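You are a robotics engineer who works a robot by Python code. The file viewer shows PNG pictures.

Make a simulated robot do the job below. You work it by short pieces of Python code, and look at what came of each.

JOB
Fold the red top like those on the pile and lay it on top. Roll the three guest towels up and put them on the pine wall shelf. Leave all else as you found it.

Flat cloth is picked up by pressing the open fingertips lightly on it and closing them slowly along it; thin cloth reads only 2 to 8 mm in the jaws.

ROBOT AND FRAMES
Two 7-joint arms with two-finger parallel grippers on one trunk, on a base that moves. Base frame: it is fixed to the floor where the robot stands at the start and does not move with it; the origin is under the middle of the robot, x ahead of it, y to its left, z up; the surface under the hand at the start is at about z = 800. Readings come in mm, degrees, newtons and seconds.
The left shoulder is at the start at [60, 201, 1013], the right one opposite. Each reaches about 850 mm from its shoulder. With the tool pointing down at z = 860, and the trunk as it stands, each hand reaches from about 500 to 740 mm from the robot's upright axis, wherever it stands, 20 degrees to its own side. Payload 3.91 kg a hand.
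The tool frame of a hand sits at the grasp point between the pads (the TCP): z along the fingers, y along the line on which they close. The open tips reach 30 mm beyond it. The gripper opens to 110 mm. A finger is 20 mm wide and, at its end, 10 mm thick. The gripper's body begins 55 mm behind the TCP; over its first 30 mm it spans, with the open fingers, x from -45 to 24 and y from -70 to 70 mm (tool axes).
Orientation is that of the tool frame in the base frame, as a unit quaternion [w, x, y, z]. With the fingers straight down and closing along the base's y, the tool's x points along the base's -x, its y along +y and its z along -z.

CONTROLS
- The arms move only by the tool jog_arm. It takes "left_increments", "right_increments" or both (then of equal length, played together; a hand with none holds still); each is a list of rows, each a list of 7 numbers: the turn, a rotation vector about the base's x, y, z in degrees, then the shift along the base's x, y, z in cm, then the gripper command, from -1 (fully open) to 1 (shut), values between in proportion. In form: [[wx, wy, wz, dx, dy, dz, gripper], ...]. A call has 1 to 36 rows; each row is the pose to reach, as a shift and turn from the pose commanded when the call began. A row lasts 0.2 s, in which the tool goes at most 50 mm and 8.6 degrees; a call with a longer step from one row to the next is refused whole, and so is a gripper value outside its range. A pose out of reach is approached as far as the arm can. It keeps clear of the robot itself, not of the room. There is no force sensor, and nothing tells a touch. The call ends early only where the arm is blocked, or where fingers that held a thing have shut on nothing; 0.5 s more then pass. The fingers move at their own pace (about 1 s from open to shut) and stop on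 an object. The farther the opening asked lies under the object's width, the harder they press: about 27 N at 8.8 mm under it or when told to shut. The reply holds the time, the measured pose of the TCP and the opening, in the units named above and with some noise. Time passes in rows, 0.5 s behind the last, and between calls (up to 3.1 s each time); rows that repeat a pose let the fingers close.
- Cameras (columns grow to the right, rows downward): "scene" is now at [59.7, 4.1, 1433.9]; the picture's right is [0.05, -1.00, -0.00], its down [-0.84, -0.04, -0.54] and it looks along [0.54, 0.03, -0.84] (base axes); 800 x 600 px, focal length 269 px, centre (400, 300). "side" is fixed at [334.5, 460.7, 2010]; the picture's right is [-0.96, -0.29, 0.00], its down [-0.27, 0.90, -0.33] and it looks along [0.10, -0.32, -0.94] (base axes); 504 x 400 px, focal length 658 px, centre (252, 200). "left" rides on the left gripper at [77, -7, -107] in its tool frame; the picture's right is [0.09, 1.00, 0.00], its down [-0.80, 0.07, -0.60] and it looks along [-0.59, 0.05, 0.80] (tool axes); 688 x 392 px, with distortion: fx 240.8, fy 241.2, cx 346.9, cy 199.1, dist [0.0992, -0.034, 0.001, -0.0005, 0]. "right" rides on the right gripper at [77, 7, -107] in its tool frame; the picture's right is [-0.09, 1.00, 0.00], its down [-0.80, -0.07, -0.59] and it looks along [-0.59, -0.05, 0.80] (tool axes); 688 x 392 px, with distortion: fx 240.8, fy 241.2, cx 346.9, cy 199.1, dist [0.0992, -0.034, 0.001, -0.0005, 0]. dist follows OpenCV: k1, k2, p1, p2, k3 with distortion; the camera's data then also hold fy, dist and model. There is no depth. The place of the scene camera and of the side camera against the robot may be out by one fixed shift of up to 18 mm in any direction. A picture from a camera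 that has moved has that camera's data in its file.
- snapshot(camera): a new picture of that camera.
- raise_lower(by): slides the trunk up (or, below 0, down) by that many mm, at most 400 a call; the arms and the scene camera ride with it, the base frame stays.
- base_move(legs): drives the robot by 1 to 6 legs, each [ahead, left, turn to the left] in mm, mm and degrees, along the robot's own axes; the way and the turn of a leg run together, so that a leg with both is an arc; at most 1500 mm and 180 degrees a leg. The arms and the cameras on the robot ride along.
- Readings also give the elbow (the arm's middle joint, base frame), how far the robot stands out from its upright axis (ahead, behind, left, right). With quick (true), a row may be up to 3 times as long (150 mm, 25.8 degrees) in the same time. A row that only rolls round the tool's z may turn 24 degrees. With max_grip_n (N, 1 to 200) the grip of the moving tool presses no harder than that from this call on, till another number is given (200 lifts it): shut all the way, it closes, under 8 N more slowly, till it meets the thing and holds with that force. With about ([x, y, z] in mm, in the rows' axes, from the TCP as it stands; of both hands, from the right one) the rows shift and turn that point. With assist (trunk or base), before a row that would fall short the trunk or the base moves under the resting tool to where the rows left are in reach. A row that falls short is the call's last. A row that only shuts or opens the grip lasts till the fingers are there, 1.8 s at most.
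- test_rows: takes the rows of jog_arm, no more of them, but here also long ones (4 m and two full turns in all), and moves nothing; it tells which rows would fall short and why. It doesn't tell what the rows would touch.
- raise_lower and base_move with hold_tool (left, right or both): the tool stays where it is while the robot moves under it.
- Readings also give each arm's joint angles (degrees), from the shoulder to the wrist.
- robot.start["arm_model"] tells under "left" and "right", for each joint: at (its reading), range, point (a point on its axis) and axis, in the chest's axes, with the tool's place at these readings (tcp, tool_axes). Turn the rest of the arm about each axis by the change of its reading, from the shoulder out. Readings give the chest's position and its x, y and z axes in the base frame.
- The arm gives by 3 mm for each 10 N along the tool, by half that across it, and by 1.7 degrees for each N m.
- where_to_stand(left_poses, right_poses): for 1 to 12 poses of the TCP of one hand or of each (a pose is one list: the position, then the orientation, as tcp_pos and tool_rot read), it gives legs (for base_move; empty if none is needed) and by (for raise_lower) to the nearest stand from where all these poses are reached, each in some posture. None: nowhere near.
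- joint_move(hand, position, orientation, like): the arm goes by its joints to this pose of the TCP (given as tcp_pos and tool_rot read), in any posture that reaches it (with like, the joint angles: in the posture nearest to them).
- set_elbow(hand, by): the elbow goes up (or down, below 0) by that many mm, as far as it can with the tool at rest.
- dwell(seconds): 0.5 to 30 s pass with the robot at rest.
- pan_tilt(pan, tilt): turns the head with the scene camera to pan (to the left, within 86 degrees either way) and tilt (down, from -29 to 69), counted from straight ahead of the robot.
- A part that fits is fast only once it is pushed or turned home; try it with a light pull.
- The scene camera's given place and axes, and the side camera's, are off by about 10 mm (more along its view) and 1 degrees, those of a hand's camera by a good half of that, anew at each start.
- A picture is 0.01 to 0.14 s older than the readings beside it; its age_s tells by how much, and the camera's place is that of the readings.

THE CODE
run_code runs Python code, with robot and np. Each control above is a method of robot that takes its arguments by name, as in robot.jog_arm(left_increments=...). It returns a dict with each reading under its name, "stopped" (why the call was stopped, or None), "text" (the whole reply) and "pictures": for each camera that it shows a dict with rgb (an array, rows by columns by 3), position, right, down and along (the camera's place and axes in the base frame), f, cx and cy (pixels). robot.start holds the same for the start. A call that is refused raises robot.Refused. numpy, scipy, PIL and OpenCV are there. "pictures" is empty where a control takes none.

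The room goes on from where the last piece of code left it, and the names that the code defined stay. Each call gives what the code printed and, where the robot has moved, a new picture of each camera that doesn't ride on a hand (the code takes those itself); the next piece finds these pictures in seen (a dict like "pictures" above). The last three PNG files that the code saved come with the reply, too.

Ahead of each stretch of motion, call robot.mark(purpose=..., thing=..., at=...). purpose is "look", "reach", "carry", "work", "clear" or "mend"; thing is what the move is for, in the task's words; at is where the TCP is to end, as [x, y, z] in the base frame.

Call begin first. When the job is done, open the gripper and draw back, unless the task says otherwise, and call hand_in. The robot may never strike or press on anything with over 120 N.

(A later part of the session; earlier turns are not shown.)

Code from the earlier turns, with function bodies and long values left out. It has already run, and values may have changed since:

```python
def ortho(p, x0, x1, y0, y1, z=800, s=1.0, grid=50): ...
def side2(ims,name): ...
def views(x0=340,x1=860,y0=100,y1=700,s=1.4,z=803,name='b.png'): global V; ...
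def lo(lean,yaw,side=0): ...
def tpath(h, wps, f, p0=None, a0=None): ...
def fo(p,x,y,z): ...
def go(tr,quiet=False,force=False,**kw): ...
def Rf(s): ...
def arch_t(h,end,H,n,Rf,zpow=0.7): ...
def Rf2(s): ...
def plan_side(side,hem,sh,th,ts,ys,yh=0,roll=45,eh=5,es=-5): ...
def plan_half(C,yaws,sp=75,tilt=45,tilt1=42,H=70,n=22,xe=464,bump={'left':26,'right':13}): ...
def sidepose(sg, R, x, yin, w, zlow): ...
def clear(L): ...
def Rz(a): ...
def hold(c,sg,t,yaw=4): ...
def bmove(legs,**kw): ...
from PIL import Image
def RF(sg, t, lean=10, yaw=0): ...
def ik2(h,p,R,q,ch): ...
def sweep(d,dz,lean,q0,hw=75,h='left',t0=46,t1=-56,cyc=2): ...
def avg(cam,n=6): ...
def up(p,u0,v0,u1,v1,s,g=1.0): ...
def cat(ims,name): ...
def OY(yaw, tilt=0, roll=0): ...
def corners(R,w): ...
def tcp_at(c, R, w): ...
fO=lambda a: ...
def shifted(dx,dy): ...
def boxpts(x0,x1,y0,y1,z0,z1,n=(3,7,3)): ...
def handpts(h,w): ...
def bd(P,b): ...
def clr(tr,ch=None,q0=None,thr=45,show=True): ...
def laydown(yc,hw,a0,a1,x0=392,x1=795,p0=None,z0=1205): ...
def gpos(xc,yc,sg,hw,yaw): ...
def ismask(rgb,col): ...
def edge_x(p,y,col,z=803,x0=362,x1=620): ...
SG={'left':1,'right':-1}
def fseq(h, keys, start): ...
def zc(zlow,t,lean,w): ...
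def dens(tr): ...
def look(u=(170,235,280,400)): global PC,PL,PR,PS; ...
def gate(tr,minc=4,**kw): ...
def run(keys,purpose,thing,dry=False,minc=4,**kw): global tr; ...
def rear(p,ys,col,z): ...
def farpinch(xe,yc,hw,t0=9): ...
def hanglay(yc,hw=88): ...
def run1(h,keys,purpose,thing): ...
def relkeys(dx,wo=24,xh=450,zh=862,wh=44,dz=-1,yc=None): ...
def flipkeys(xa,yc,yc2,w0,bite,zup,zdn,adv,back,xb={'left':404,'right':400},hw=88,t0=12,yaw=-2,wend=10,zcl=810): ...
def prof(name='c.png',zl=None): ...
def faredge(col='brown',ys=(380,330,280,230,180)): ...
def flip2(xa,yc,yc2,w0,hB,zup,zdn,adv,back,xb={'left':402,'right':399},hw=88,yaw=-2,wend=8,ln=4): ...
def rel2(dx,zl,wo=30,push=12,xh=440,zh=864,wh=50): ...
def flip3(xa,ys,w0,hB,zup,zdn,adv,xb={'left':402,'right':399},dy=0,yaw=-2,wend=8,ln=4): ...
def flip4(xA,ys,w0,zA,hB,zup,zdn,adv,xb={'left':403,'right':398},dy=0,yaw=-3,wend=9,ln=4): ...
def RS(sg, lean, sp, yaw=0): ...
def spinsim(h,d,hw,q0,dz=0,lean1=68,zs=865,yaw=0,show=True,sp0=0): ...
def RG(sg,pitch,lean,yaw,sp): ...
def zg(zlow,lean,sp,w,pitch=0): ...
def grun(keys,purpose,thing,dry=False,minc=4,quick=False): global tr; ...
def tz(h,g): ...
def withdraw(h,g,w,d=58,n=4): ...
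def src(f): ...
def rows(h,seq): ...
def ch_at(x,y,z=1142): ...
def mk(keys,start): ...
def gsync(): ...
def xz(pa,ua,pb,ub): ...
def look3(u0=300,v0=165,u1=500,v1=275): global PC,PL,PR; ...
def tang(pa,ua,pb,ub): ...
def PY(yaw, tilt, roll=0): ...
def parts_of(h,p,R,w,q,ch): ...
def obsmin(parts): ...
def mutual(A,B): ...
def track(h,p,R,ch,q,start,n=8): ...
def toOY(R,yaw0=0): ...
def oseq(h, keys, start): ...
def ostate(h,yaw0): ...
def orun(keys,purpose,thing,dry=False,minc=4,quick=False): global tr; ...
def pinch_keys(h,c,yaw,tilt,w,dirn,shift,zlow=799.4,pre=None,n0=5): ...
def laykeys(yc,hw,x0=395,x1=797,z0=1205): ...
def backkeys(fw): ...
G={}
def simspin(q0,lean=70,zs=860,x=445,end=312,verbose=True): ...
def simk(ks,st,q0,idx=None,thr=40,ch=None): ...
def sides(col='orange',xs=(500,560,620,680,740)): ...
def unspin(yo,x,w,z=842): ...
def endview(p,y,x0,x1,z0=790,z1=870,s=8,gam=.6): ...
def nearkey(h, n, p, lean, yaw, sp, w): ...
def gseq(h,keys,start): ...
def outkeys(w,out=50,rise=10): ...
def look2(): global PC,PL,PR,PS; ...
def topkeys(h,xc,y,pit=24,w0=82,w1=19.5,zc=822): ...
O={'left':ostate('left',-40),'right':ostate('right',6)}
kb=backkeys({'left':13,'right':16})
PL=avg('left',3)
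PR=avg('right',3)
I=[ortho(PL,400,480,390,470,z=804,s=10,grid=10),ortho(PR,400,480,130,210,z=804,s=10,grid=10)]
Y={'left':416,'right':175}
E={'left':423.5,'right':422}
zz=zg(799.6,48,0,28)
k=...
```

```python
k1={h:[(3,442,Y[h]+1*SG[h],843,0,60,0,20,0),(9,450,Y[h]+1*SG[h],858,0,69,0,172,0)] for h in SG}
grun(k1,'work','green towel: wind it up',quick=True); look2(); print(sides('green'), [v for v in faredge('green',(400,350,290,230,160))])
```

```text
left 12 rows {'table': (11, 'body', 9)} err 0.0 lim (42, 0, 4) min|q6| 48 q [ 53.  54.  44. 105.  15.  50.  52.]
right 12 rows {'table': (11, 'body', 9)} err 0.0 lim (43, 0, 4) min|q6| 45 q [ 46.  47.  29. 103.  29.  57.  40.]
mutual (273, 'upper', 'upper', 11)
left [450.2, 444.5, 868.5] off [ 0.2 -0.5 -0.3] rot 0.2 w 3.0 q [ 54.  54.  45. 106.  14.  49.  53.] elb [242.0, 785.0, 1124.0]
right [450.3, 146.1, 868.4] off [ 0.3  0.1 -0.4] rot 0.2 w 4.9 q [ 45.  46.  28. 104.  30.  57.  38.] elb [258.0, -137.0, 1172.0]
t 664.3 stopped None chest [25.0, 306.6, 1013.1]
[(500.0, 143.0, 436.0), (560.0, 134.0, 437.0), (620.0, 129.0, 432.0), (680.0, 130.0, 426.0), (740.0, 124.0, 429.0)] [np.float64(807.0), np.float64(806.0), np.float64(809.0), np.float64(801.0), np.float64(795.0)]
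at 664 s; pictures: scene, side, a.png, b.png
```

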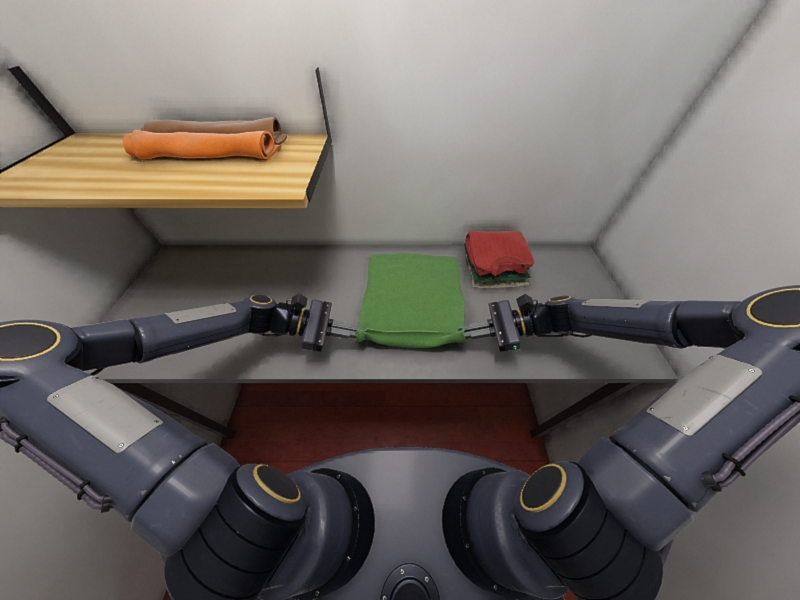

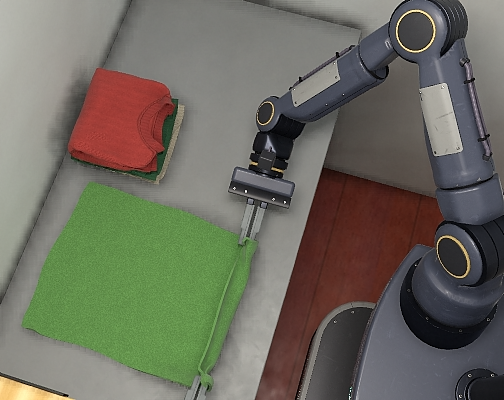

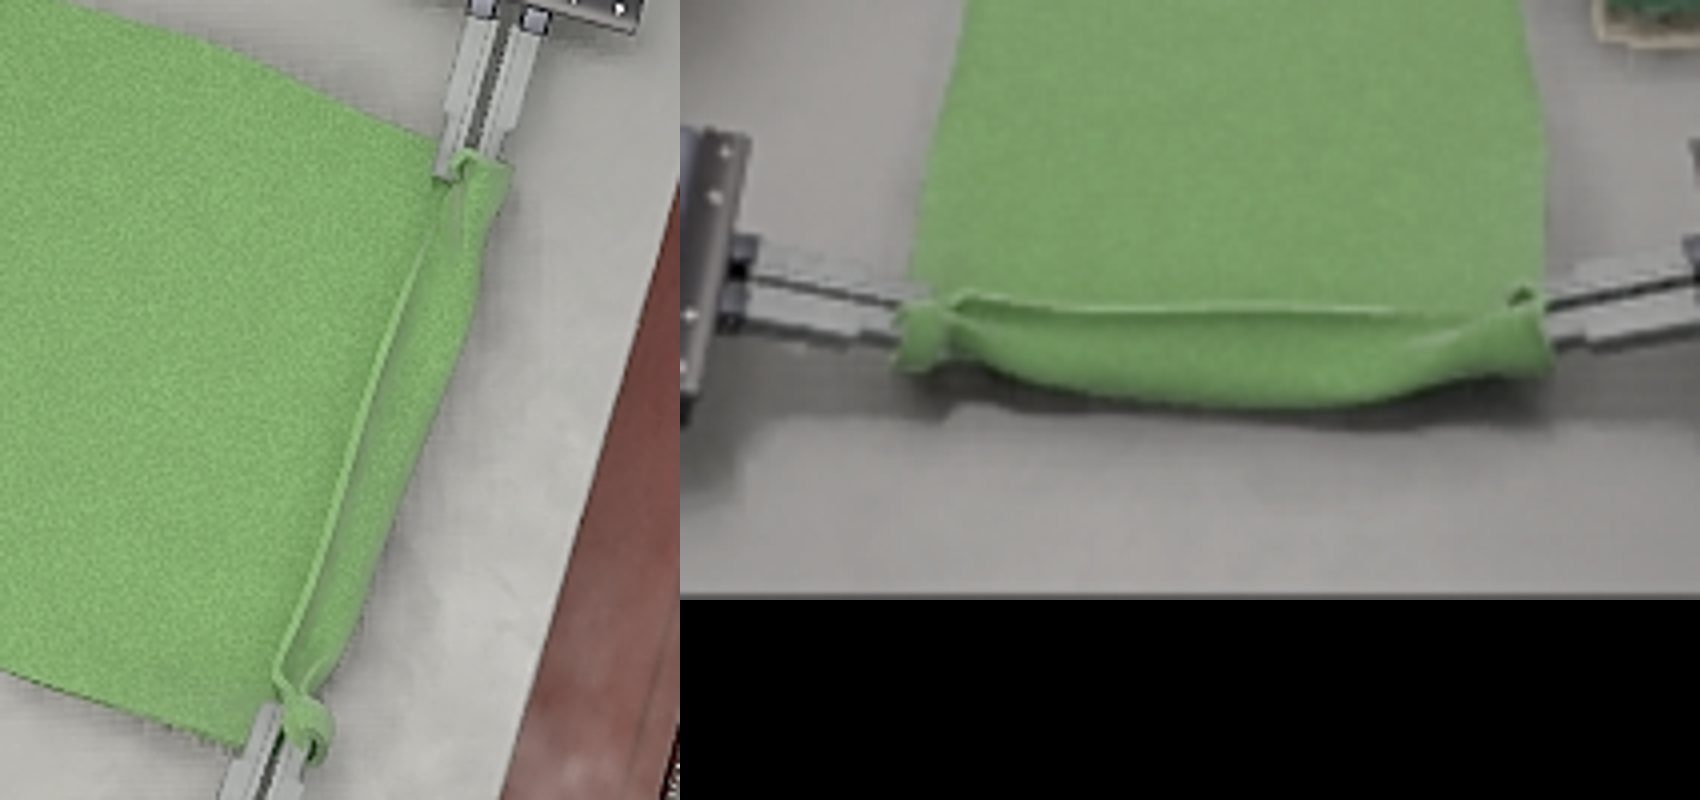

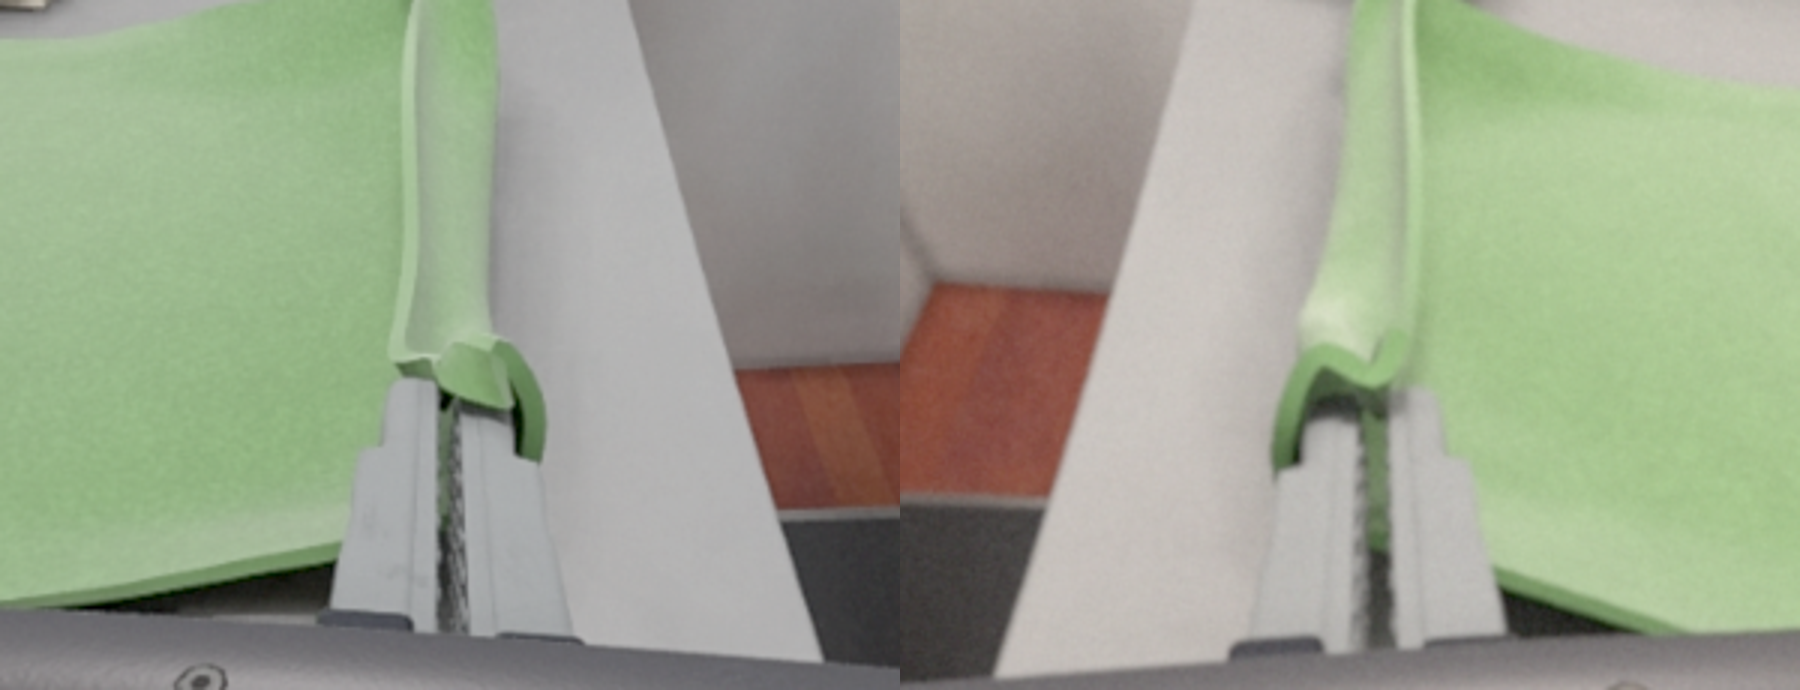

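```python
k2={'left':[(6,451,411,860,0,71,0,278,0),(2,452,410,853,0,67,6,305,0),(4,449,410,819,0,54,20,320,0)],
    'right':[(6,456,171,858,0,69,0,276,0),(2,459,171,852,0,65,-6,304,0),(4,456,171,819,0,54,-19,320,0)]}
grun(k2,'work','green towel: wind it up',quick=True); look2(); print(sides('green'), [v for v in faredge('green',(400,350,290,230,160))])
```

```text
left 12 rows {'table': (10, 'body', 2)} err 0.0 lim (2, 10, 7) min|q6| 29 q [ 30.  39.  16. 122.  63.  29. 169.]
right 12 rows {'table': (11, 'body', 3)} err 0.0 lim (4, 10, 7) min|q6| 42 q [ 20.  37.  -3. 118.  64.  42. 168.]
mutual (267, 'fing', 'fing', 11)
left [440.3, 432.2, 837.3] off [-0.4 -0.6  0.7] rot 0.3 w 3.0 q [ 29.  38.  14. 122.  65.  29. 168.] elb [265.0, 696.0, 1227.0]
right [447.3, 148.2, 836.8] off [-0.8  0.1  0.2] rot 0.3 w 2.3 q [ 20.  37.  -3. 118.  64.  42. 168.] elb [275.0, -51.0, 1244.0]
t 667.3 stopped None chest [24.9, 306.5, 1012.6]
[(500.0, 139.0, 429.0), (560.0, 128.0, 429.0), (620.0, 129.0, 424.0), (680.0, 126.0, 426.0), (740.0, 124.0, 426.0)] [np.float64(765.0), np.float64(766.0), np.float64(771.0), np.float64(764.0), np.float64(759.0)]
at 667 s; pictures: scene, side, a.png, b.png
```

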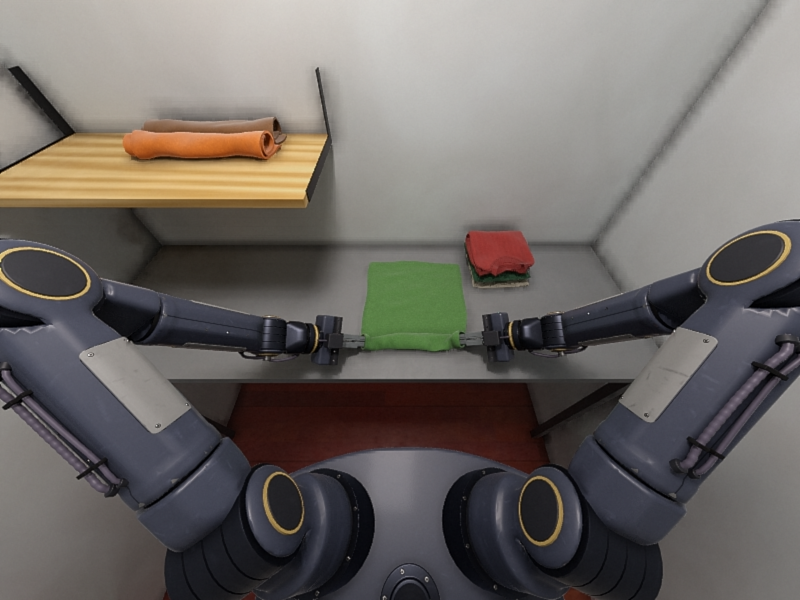

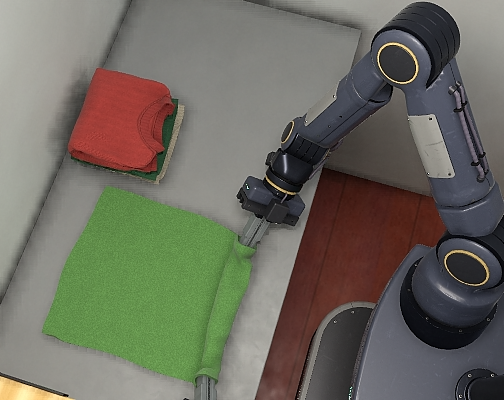

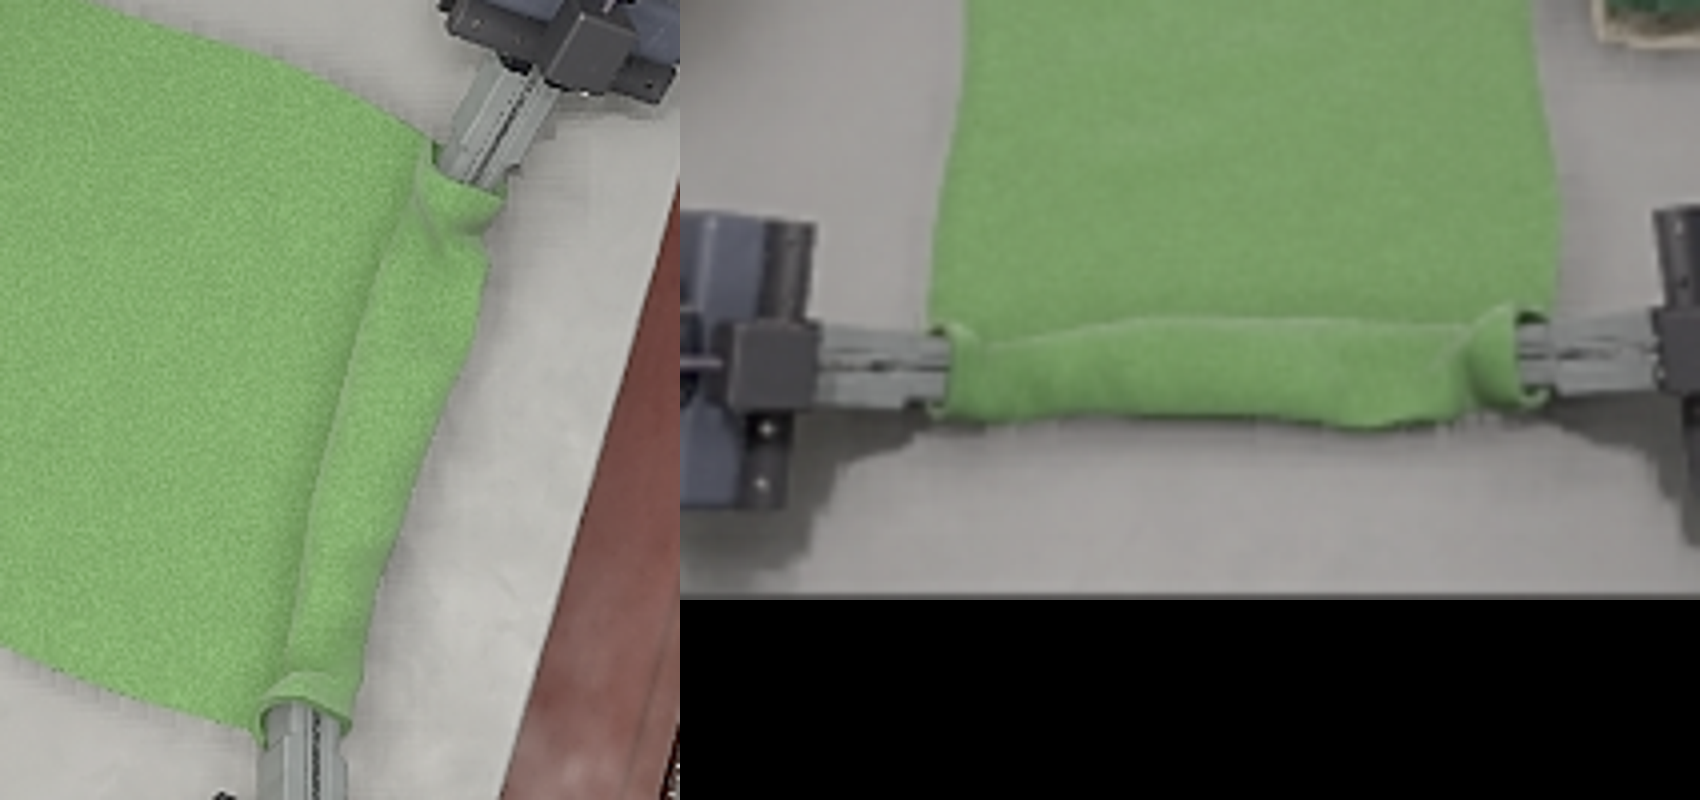

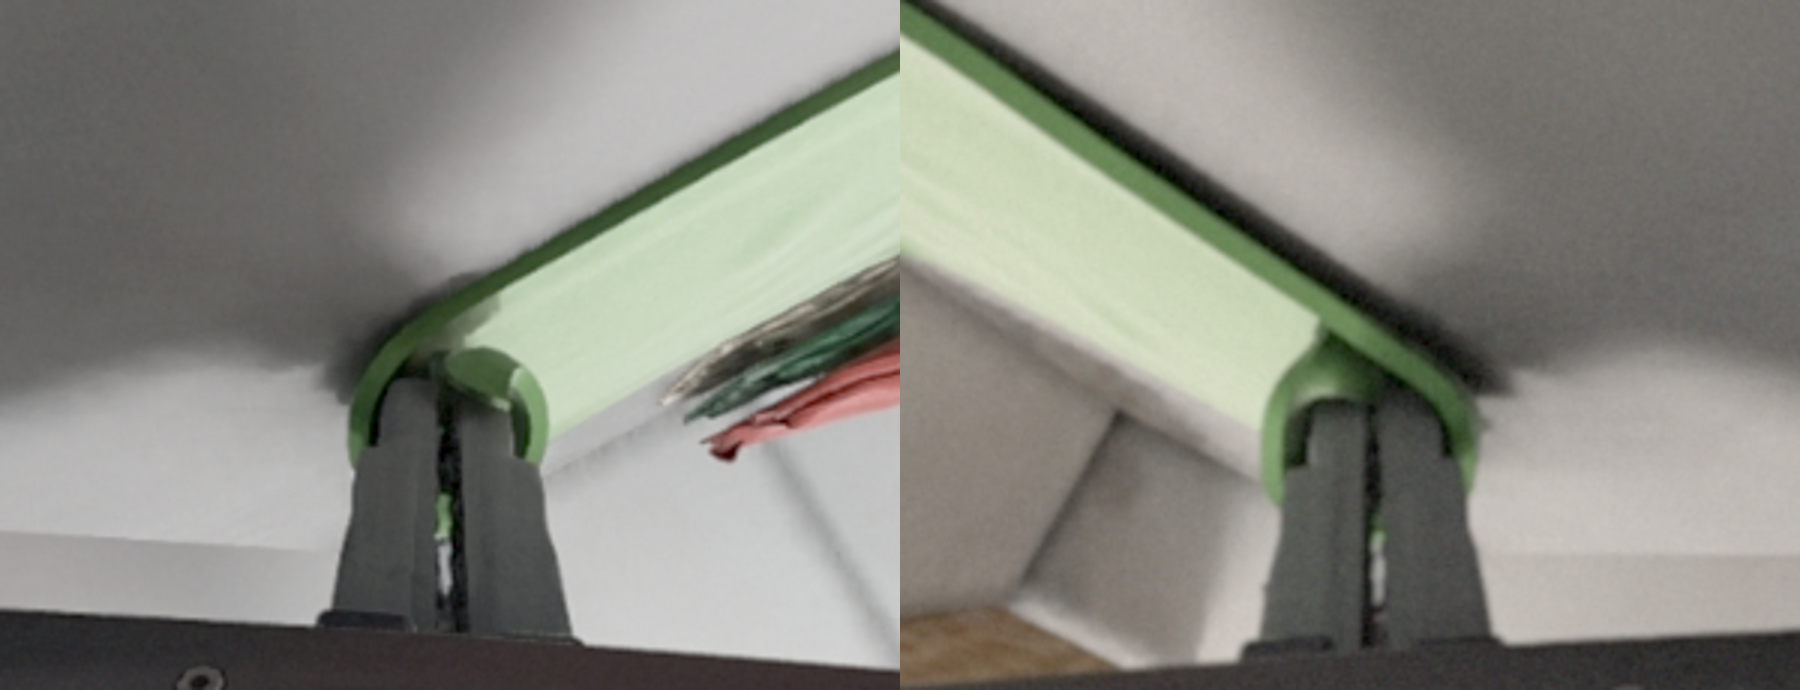

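```python
grun(outkeys(13),'clear','green guest towel',quick=True)
look2()
print(G); print(sides('green')); print(faredge('green'))
```

```text
left 8 rows {'table': (13, 'cam', 1)} err 0.0 lim (1, 7, 7) min|q6| 30 q [ 31.  34.   8. 118.  53.  40. 171.]
right 8 rows {'table': (13, 'cam', 1)} err 0.0 lim (4, 6, 7) min|q6| 42 q [ 23.  34.  -7. 114.  55.  51. 168.]
mutual (266, 'fing', 'fing', 3)
left [437.0, 482.8, 849.4] off [-0.5 -0.3  0.8] rot 0.3 w 12.9 q [ 32.  34.   9. 119.  52.  40. 171.] elb [242.0, 699.0, 1242.0]
right [444.8, 97.4, 848.6] off [-0.1 -0.4 -0. ] rot 0.2 w 12.9 q [ 23.  34.  -8. 114.  54.  51. 167.] elb [259.0, -60.0, 1251.0]
t 669.9 stopped None chest [24.9, 306.5, 1012.7]
{'left': [np.float64(445.0), np.float64(460.0), np.float64(831.0), np.float64(0.0), np.float64(54.0), np.float64(18.0), np.float64(315.0), np.float64(13.0)], 'right': [np.float64(452.0), np.float64(121.0), np.float64(831.0), np.float64(0.0), np.float64(54.0), np.float64(-17.1), np.float64(315.0), np.float64(13.0)]}
[(500.0, 109.0, 411.0), (560.0, 109.0, 411.0), (620.0, 114.0, 411.0), (680.0, 115.0, 419.0), (740.0, 118.0, 418.0)]
[np.float64(747.0), np.float64(752.0), np.float64(758.0), np.float64(754.0), np.float64(751.0)]
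at 670 s; pictures: scene, side, a.png, b.png
```

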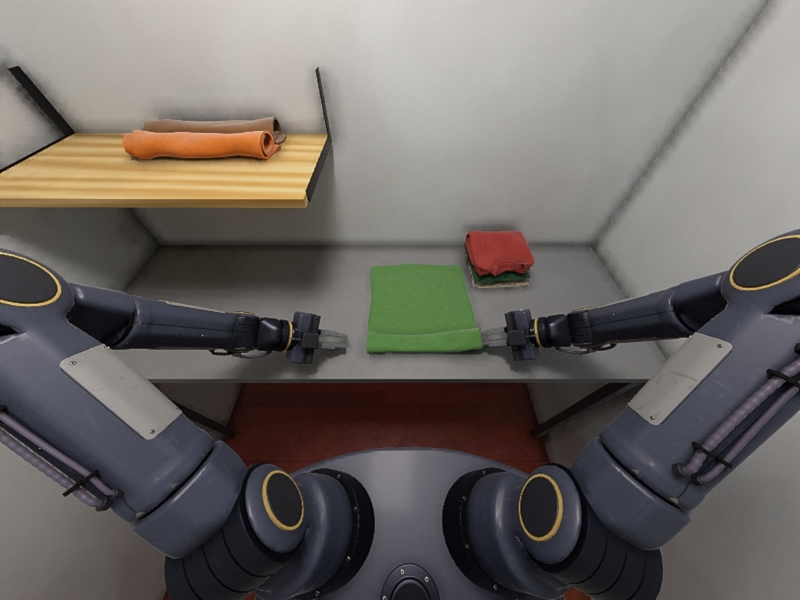

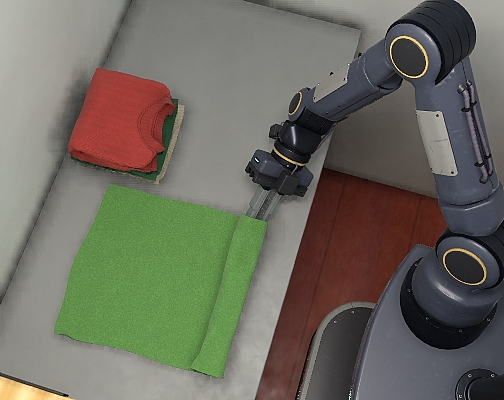

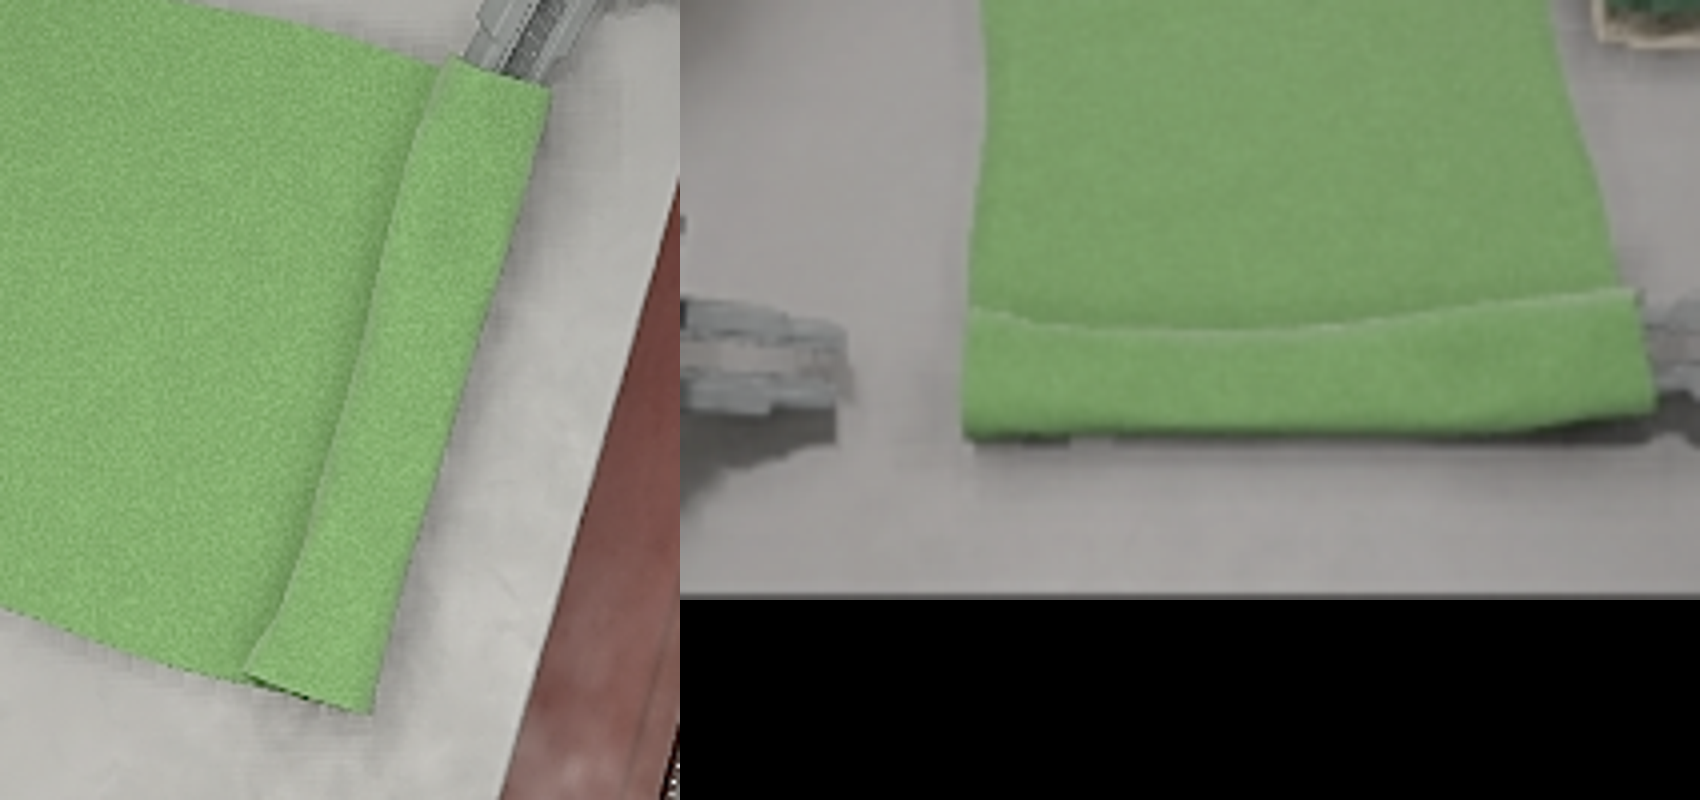

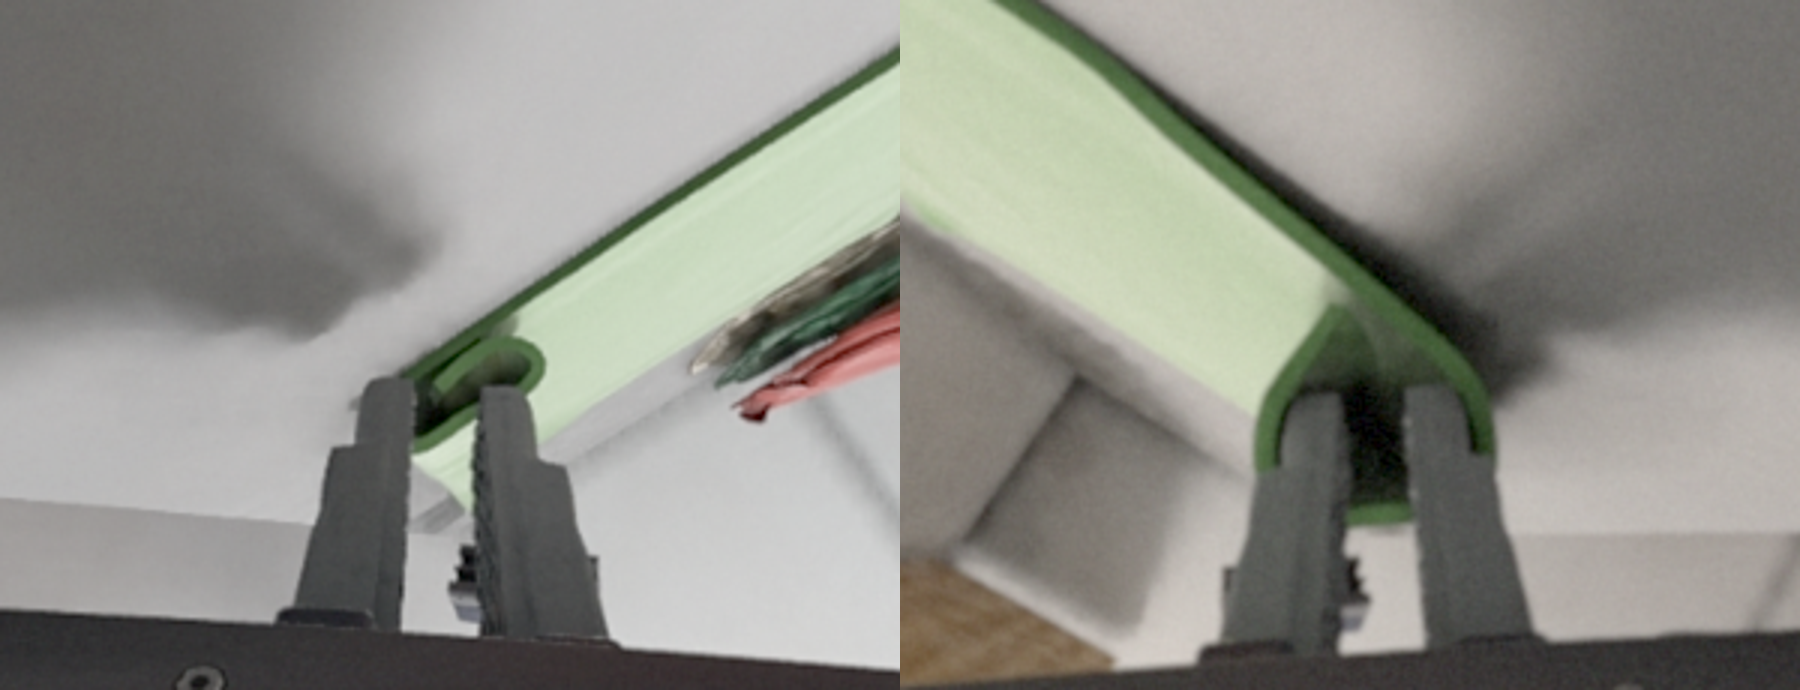

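```python
a=endview(PL,411,410,510); b=endview(PR,109,410,510)
cat([a,b],'a.png')
cat([up(PR,270,90,420,230,7,.45), up(PL,290,110,410,210,7,.45)],'b.png')
```

```text
at 670 s; pictures: a.png, b.png
```

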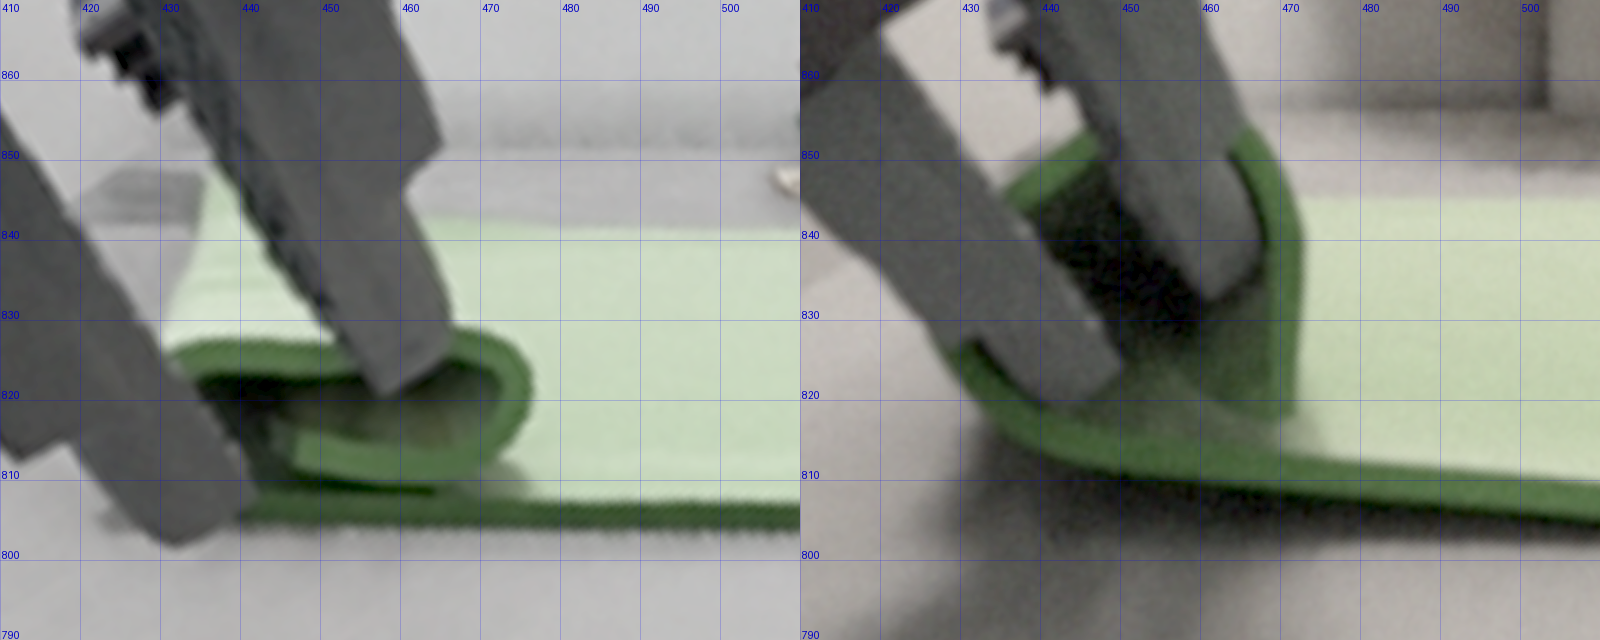

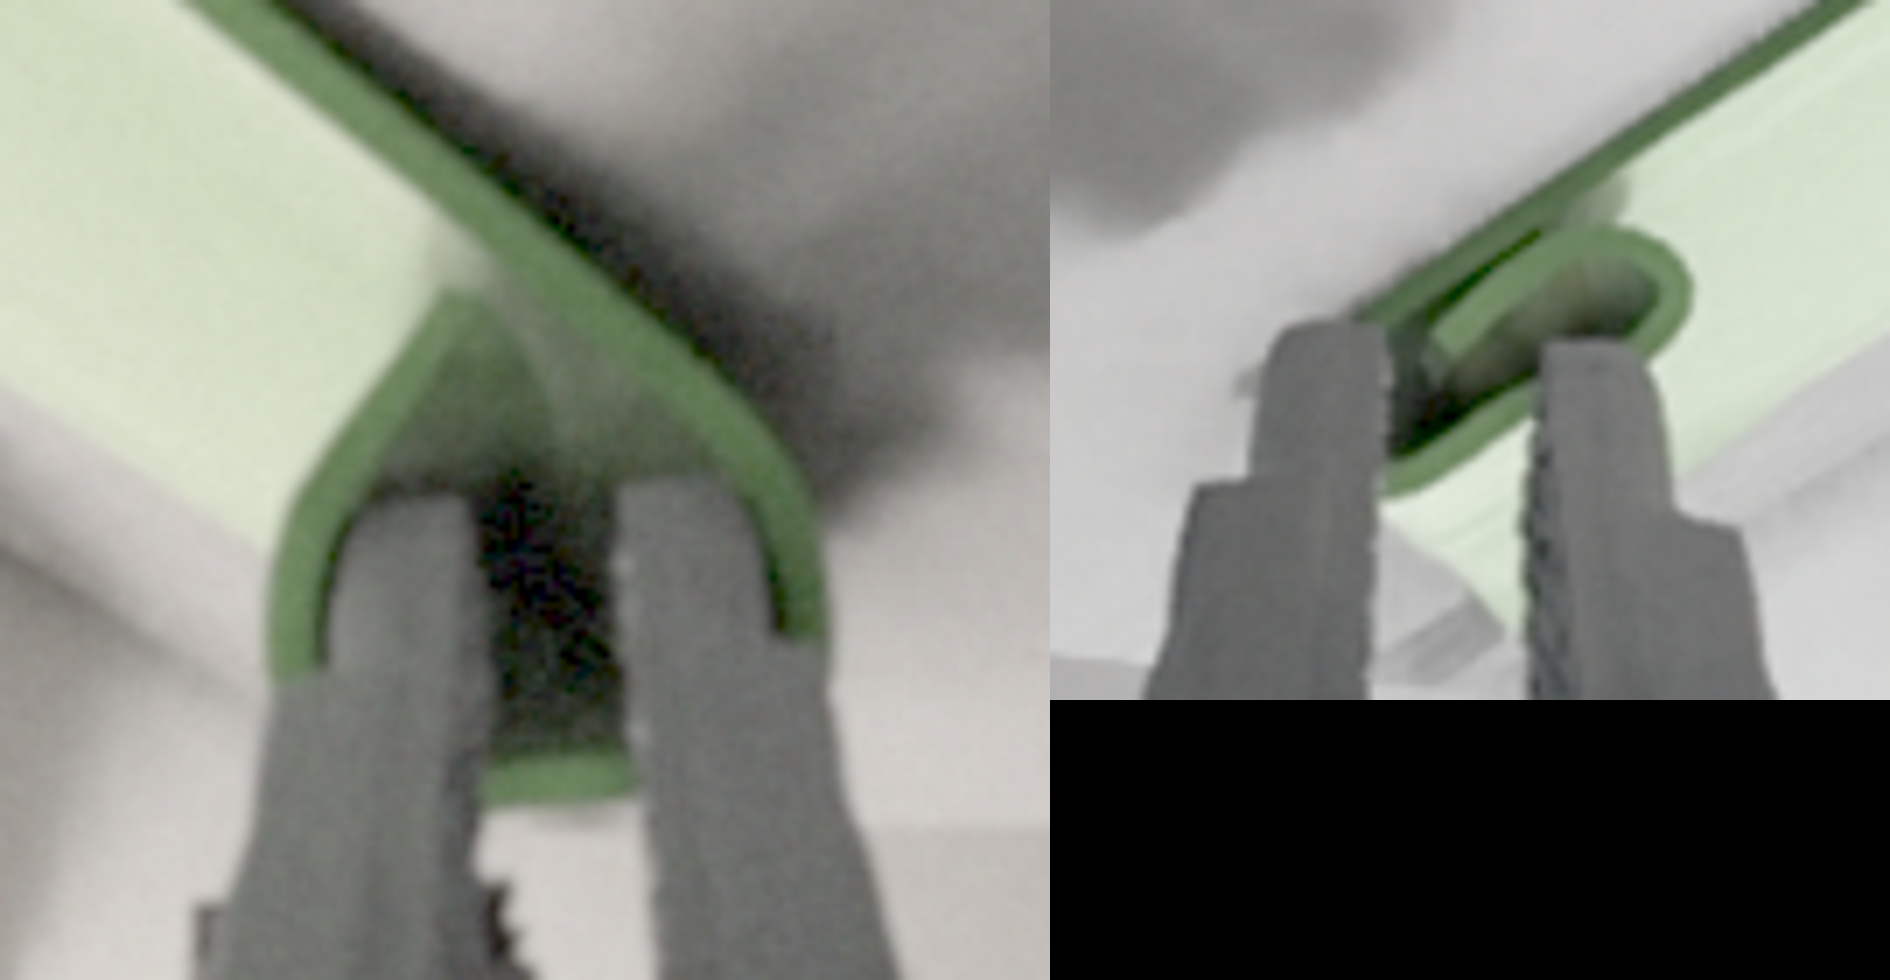

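```python
h='left'; xi=453
ks={h:[(4,446,446,842,0,55,8,240,16),(13,xi,440,844,0,53,0,-20,20),nearkey(h,4,[xi,426,823],54,0,-75,20)]}
q0={'left':[32,34,9,119,52,40,171],'right':[23,34,-8,114,54,51,167]}
print(simk(ks,G,q0))
grun(ks,'reach','green guest towel',dry=True,quick=True)
```

```text
left 3 [ 40.  38.  24. 112.  31.  42. 111.] 0.0 [ 241.  726. 1217.]
left 16 [ 67.  75.  80. 106. -47.  59. -86.] 0.0 [208. 821. 994.]
left 20 [  66.   86.   86.  107.  -59.   64. -133.] 0.0 [220. 806. 930.]
left 21 rows {'table': (23, 'body', 3)} err 0.0 lim (16, 0, 7) min|q6| 41 q [  66.   86.   86.  107.  -59.   64. -133.]
{'left': array([  65.81297452,   85.87046137,   85.83127763,  106.50080715,  -58.94371217,   64.3167385 , -132.54663044])}
left 21 rows {'table': (23, 'body', 3)} err 0.0 lim (16, 0, 7) min|q6| 41 q [  66.   86.   86.  107.  -59.   64. -133.]
[array([ 7.8, 21.9])]
at 670 s; pictures: none, as the robot has not moved
```

```python
grun(ks,'reach','green guest towel',quick=True)
look2()
a=endview(PL,409,410,510); b=endview(PR,109,410,510)
cat([a,b],'c.png'); print(sides('green'))
```

```text
left 21 rows {'table': (23, 'body', 3)} err 0.0 lim (16, 0, 7) min|q6| 41 q [  66.   86.   86.  107.  -59.   64. -133.]
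left [456.6, 441.7, 853.0] off [-0.3 -0.1  0.6] rot 0.3 w 19.0 q [  66.   86.   86.  107.  -59.   64. -132.] elb [218.0, 806.0, 929.0]
right [444.7, 97.8, 848.5] off [-0.2 -0.  -0.1] rot 0.1 w 12.9 q [ 23.  34.  -8. 114.  54.  51. 168.] elb [258.0, -59.0, 1250.0]
t 674.6 stopped None chest [24.9, 306.7, 1011.3]
[(500.0, 109.0, 411.0), (560.0, 109.0, 411.0), (620.0, 114.0, 411.0), (680.0, 115.0, 419.0), (740.0, 118.0, 418.0)]
at 675 s; pictures: scene, side, a.png, b.png, c.png
```

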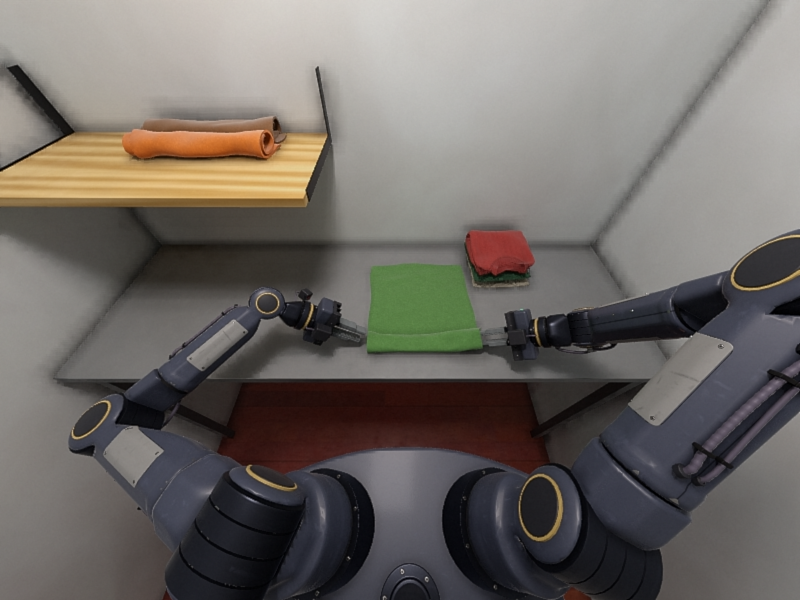

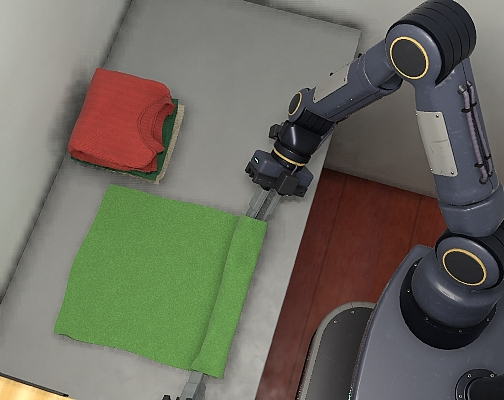

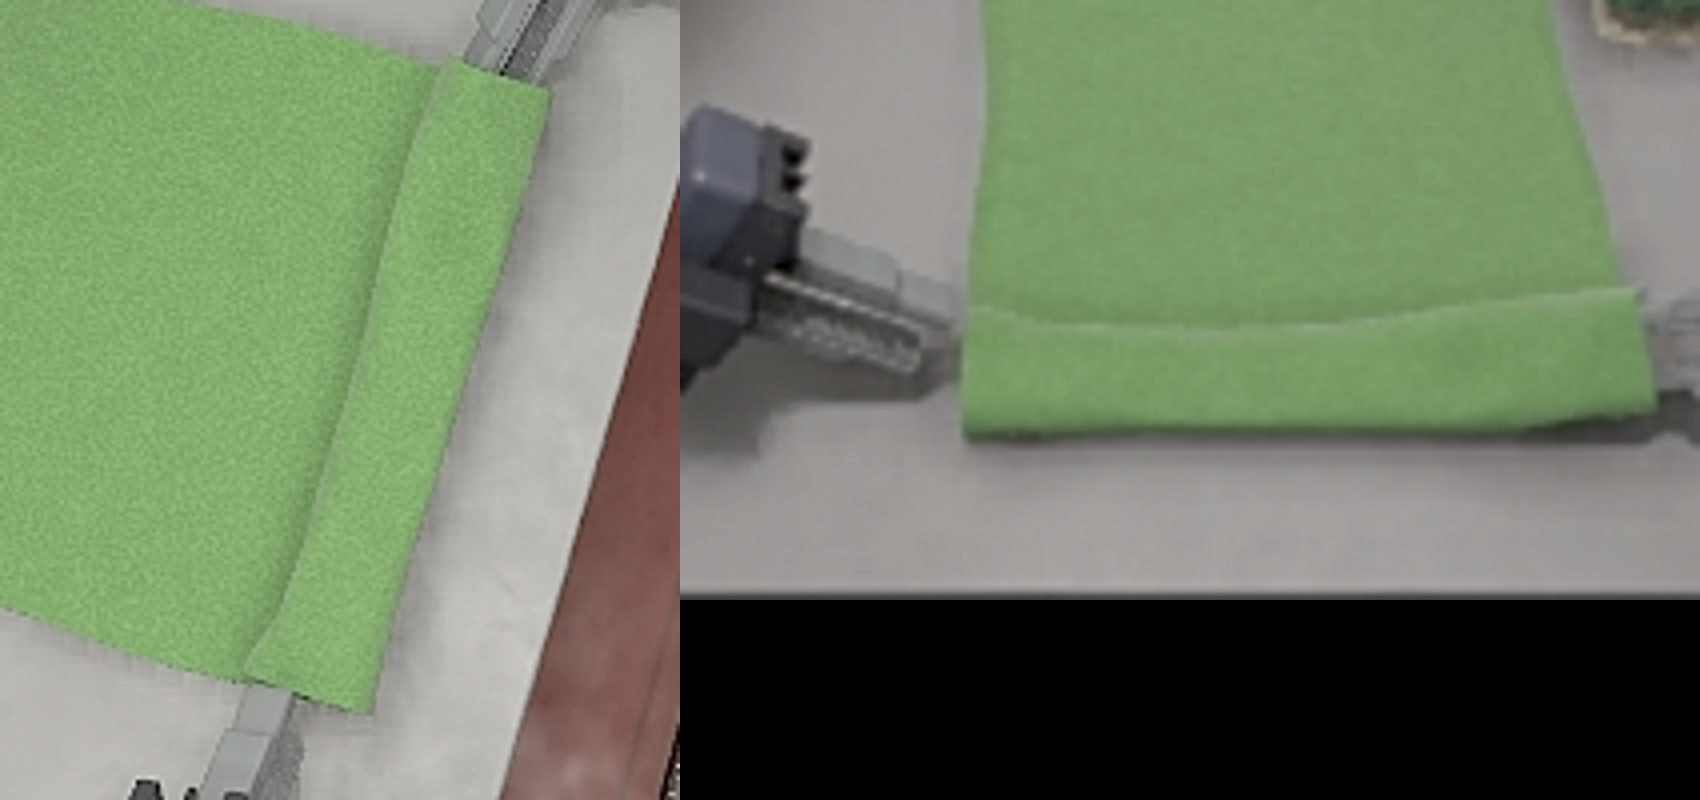

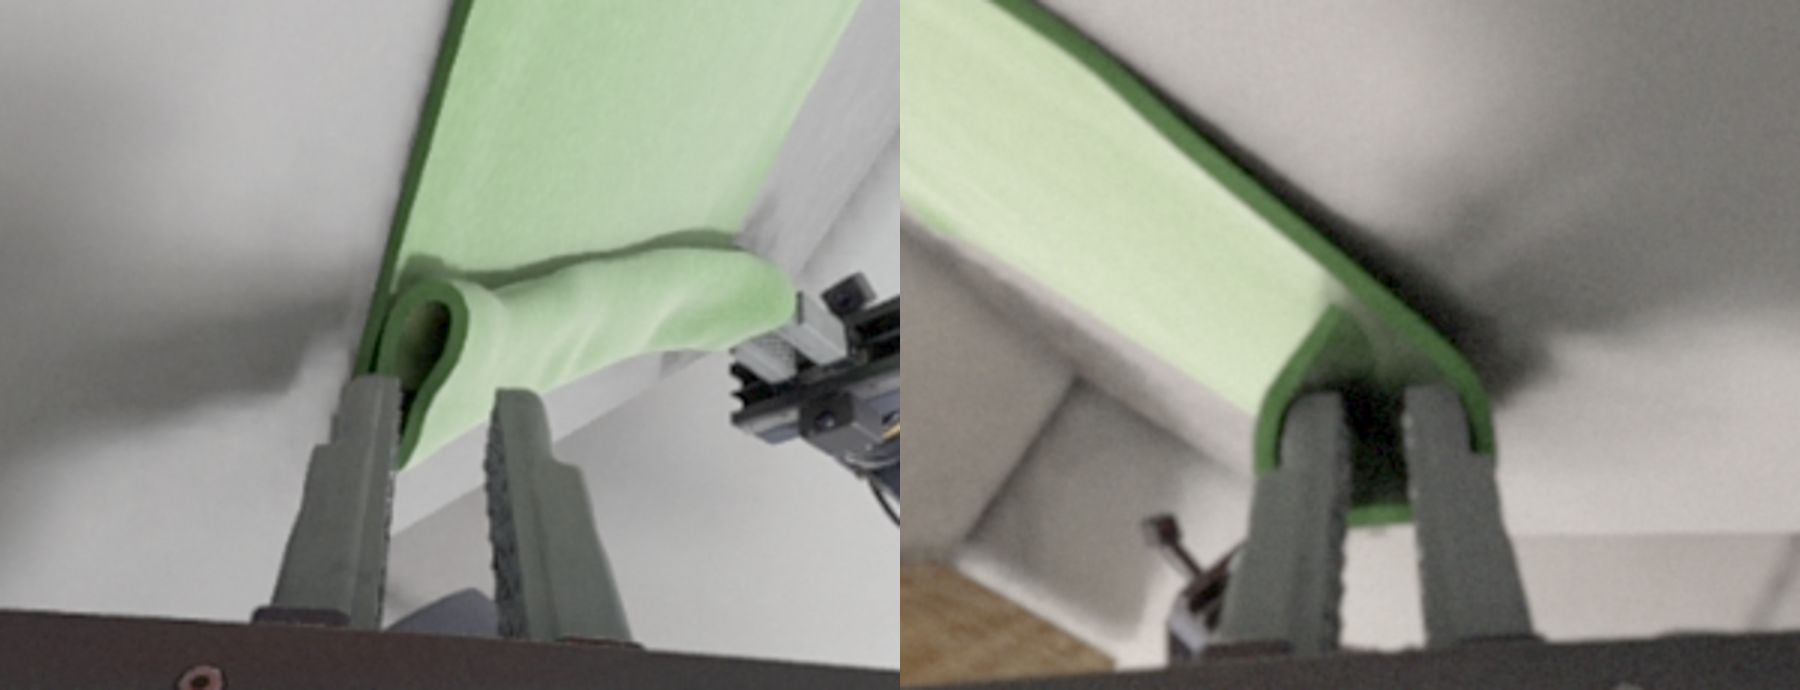

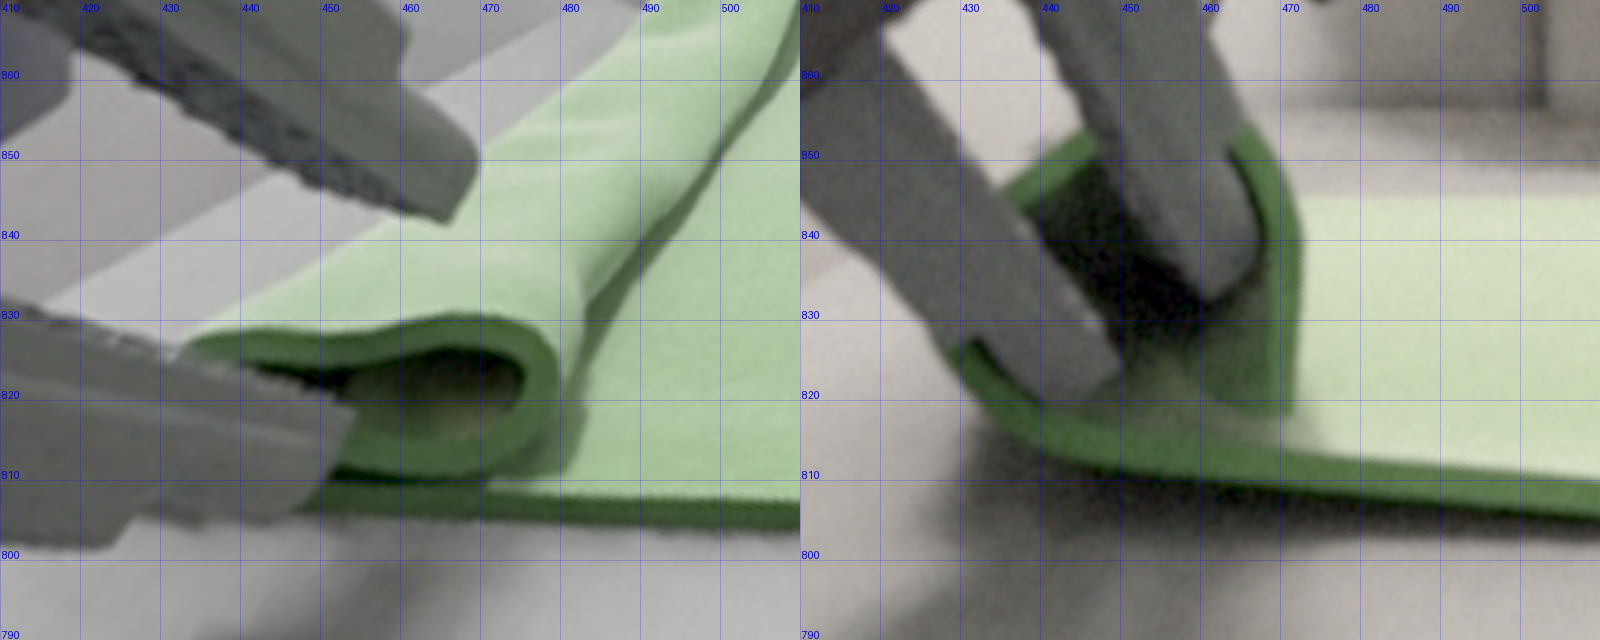

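```python
h='left'
ks={h:[nearkey(h,2,[456,410,820],54,0,-75,20), nearkey(h,3,[453,385,816],54,0,-65,20),(3,462,381,822,0,54,0,-35,12),(2,462,381,822,0,54,0,-35,0)]}
grun(ks,'reach','green guest towel')
look2(); print(sides('green'))
```

```text
left 12 rows {'table': (13, 'cam', 9)} err 0.0 lim (32, 3, 2) min|q6| 54 q [ 60.  81.  77. 107. -56.  54. -93.]
left [461.5, 405.3, 840.3] off [-0.5  0.   0.7] rot 0.3 w 4.2 q [ 60.  81.  77. 107. -55.  53. -93.] elb [246.0, 800.0, 964.0]
right [444.7, 97.8, 848.5] off [-0.2 -0.  -0.1] rot 0.1 w 12.9 q [ 23.  34.  -8. 114.  54.  51. 167.] elb [258.0, -59.0, 1250.0]
t 677.2 stopped None chest [25.0, 306.6, 1012.2]
[(500.0, 109.0, 409.0), (560.0, 109.0, 410.0), (620.0, 114.0, 410.0), (680.0, 115.0, 419.0), (740.0, 118.0, 418.0)]
at 677 s; pictures: scene, side, a.png, b.png
```

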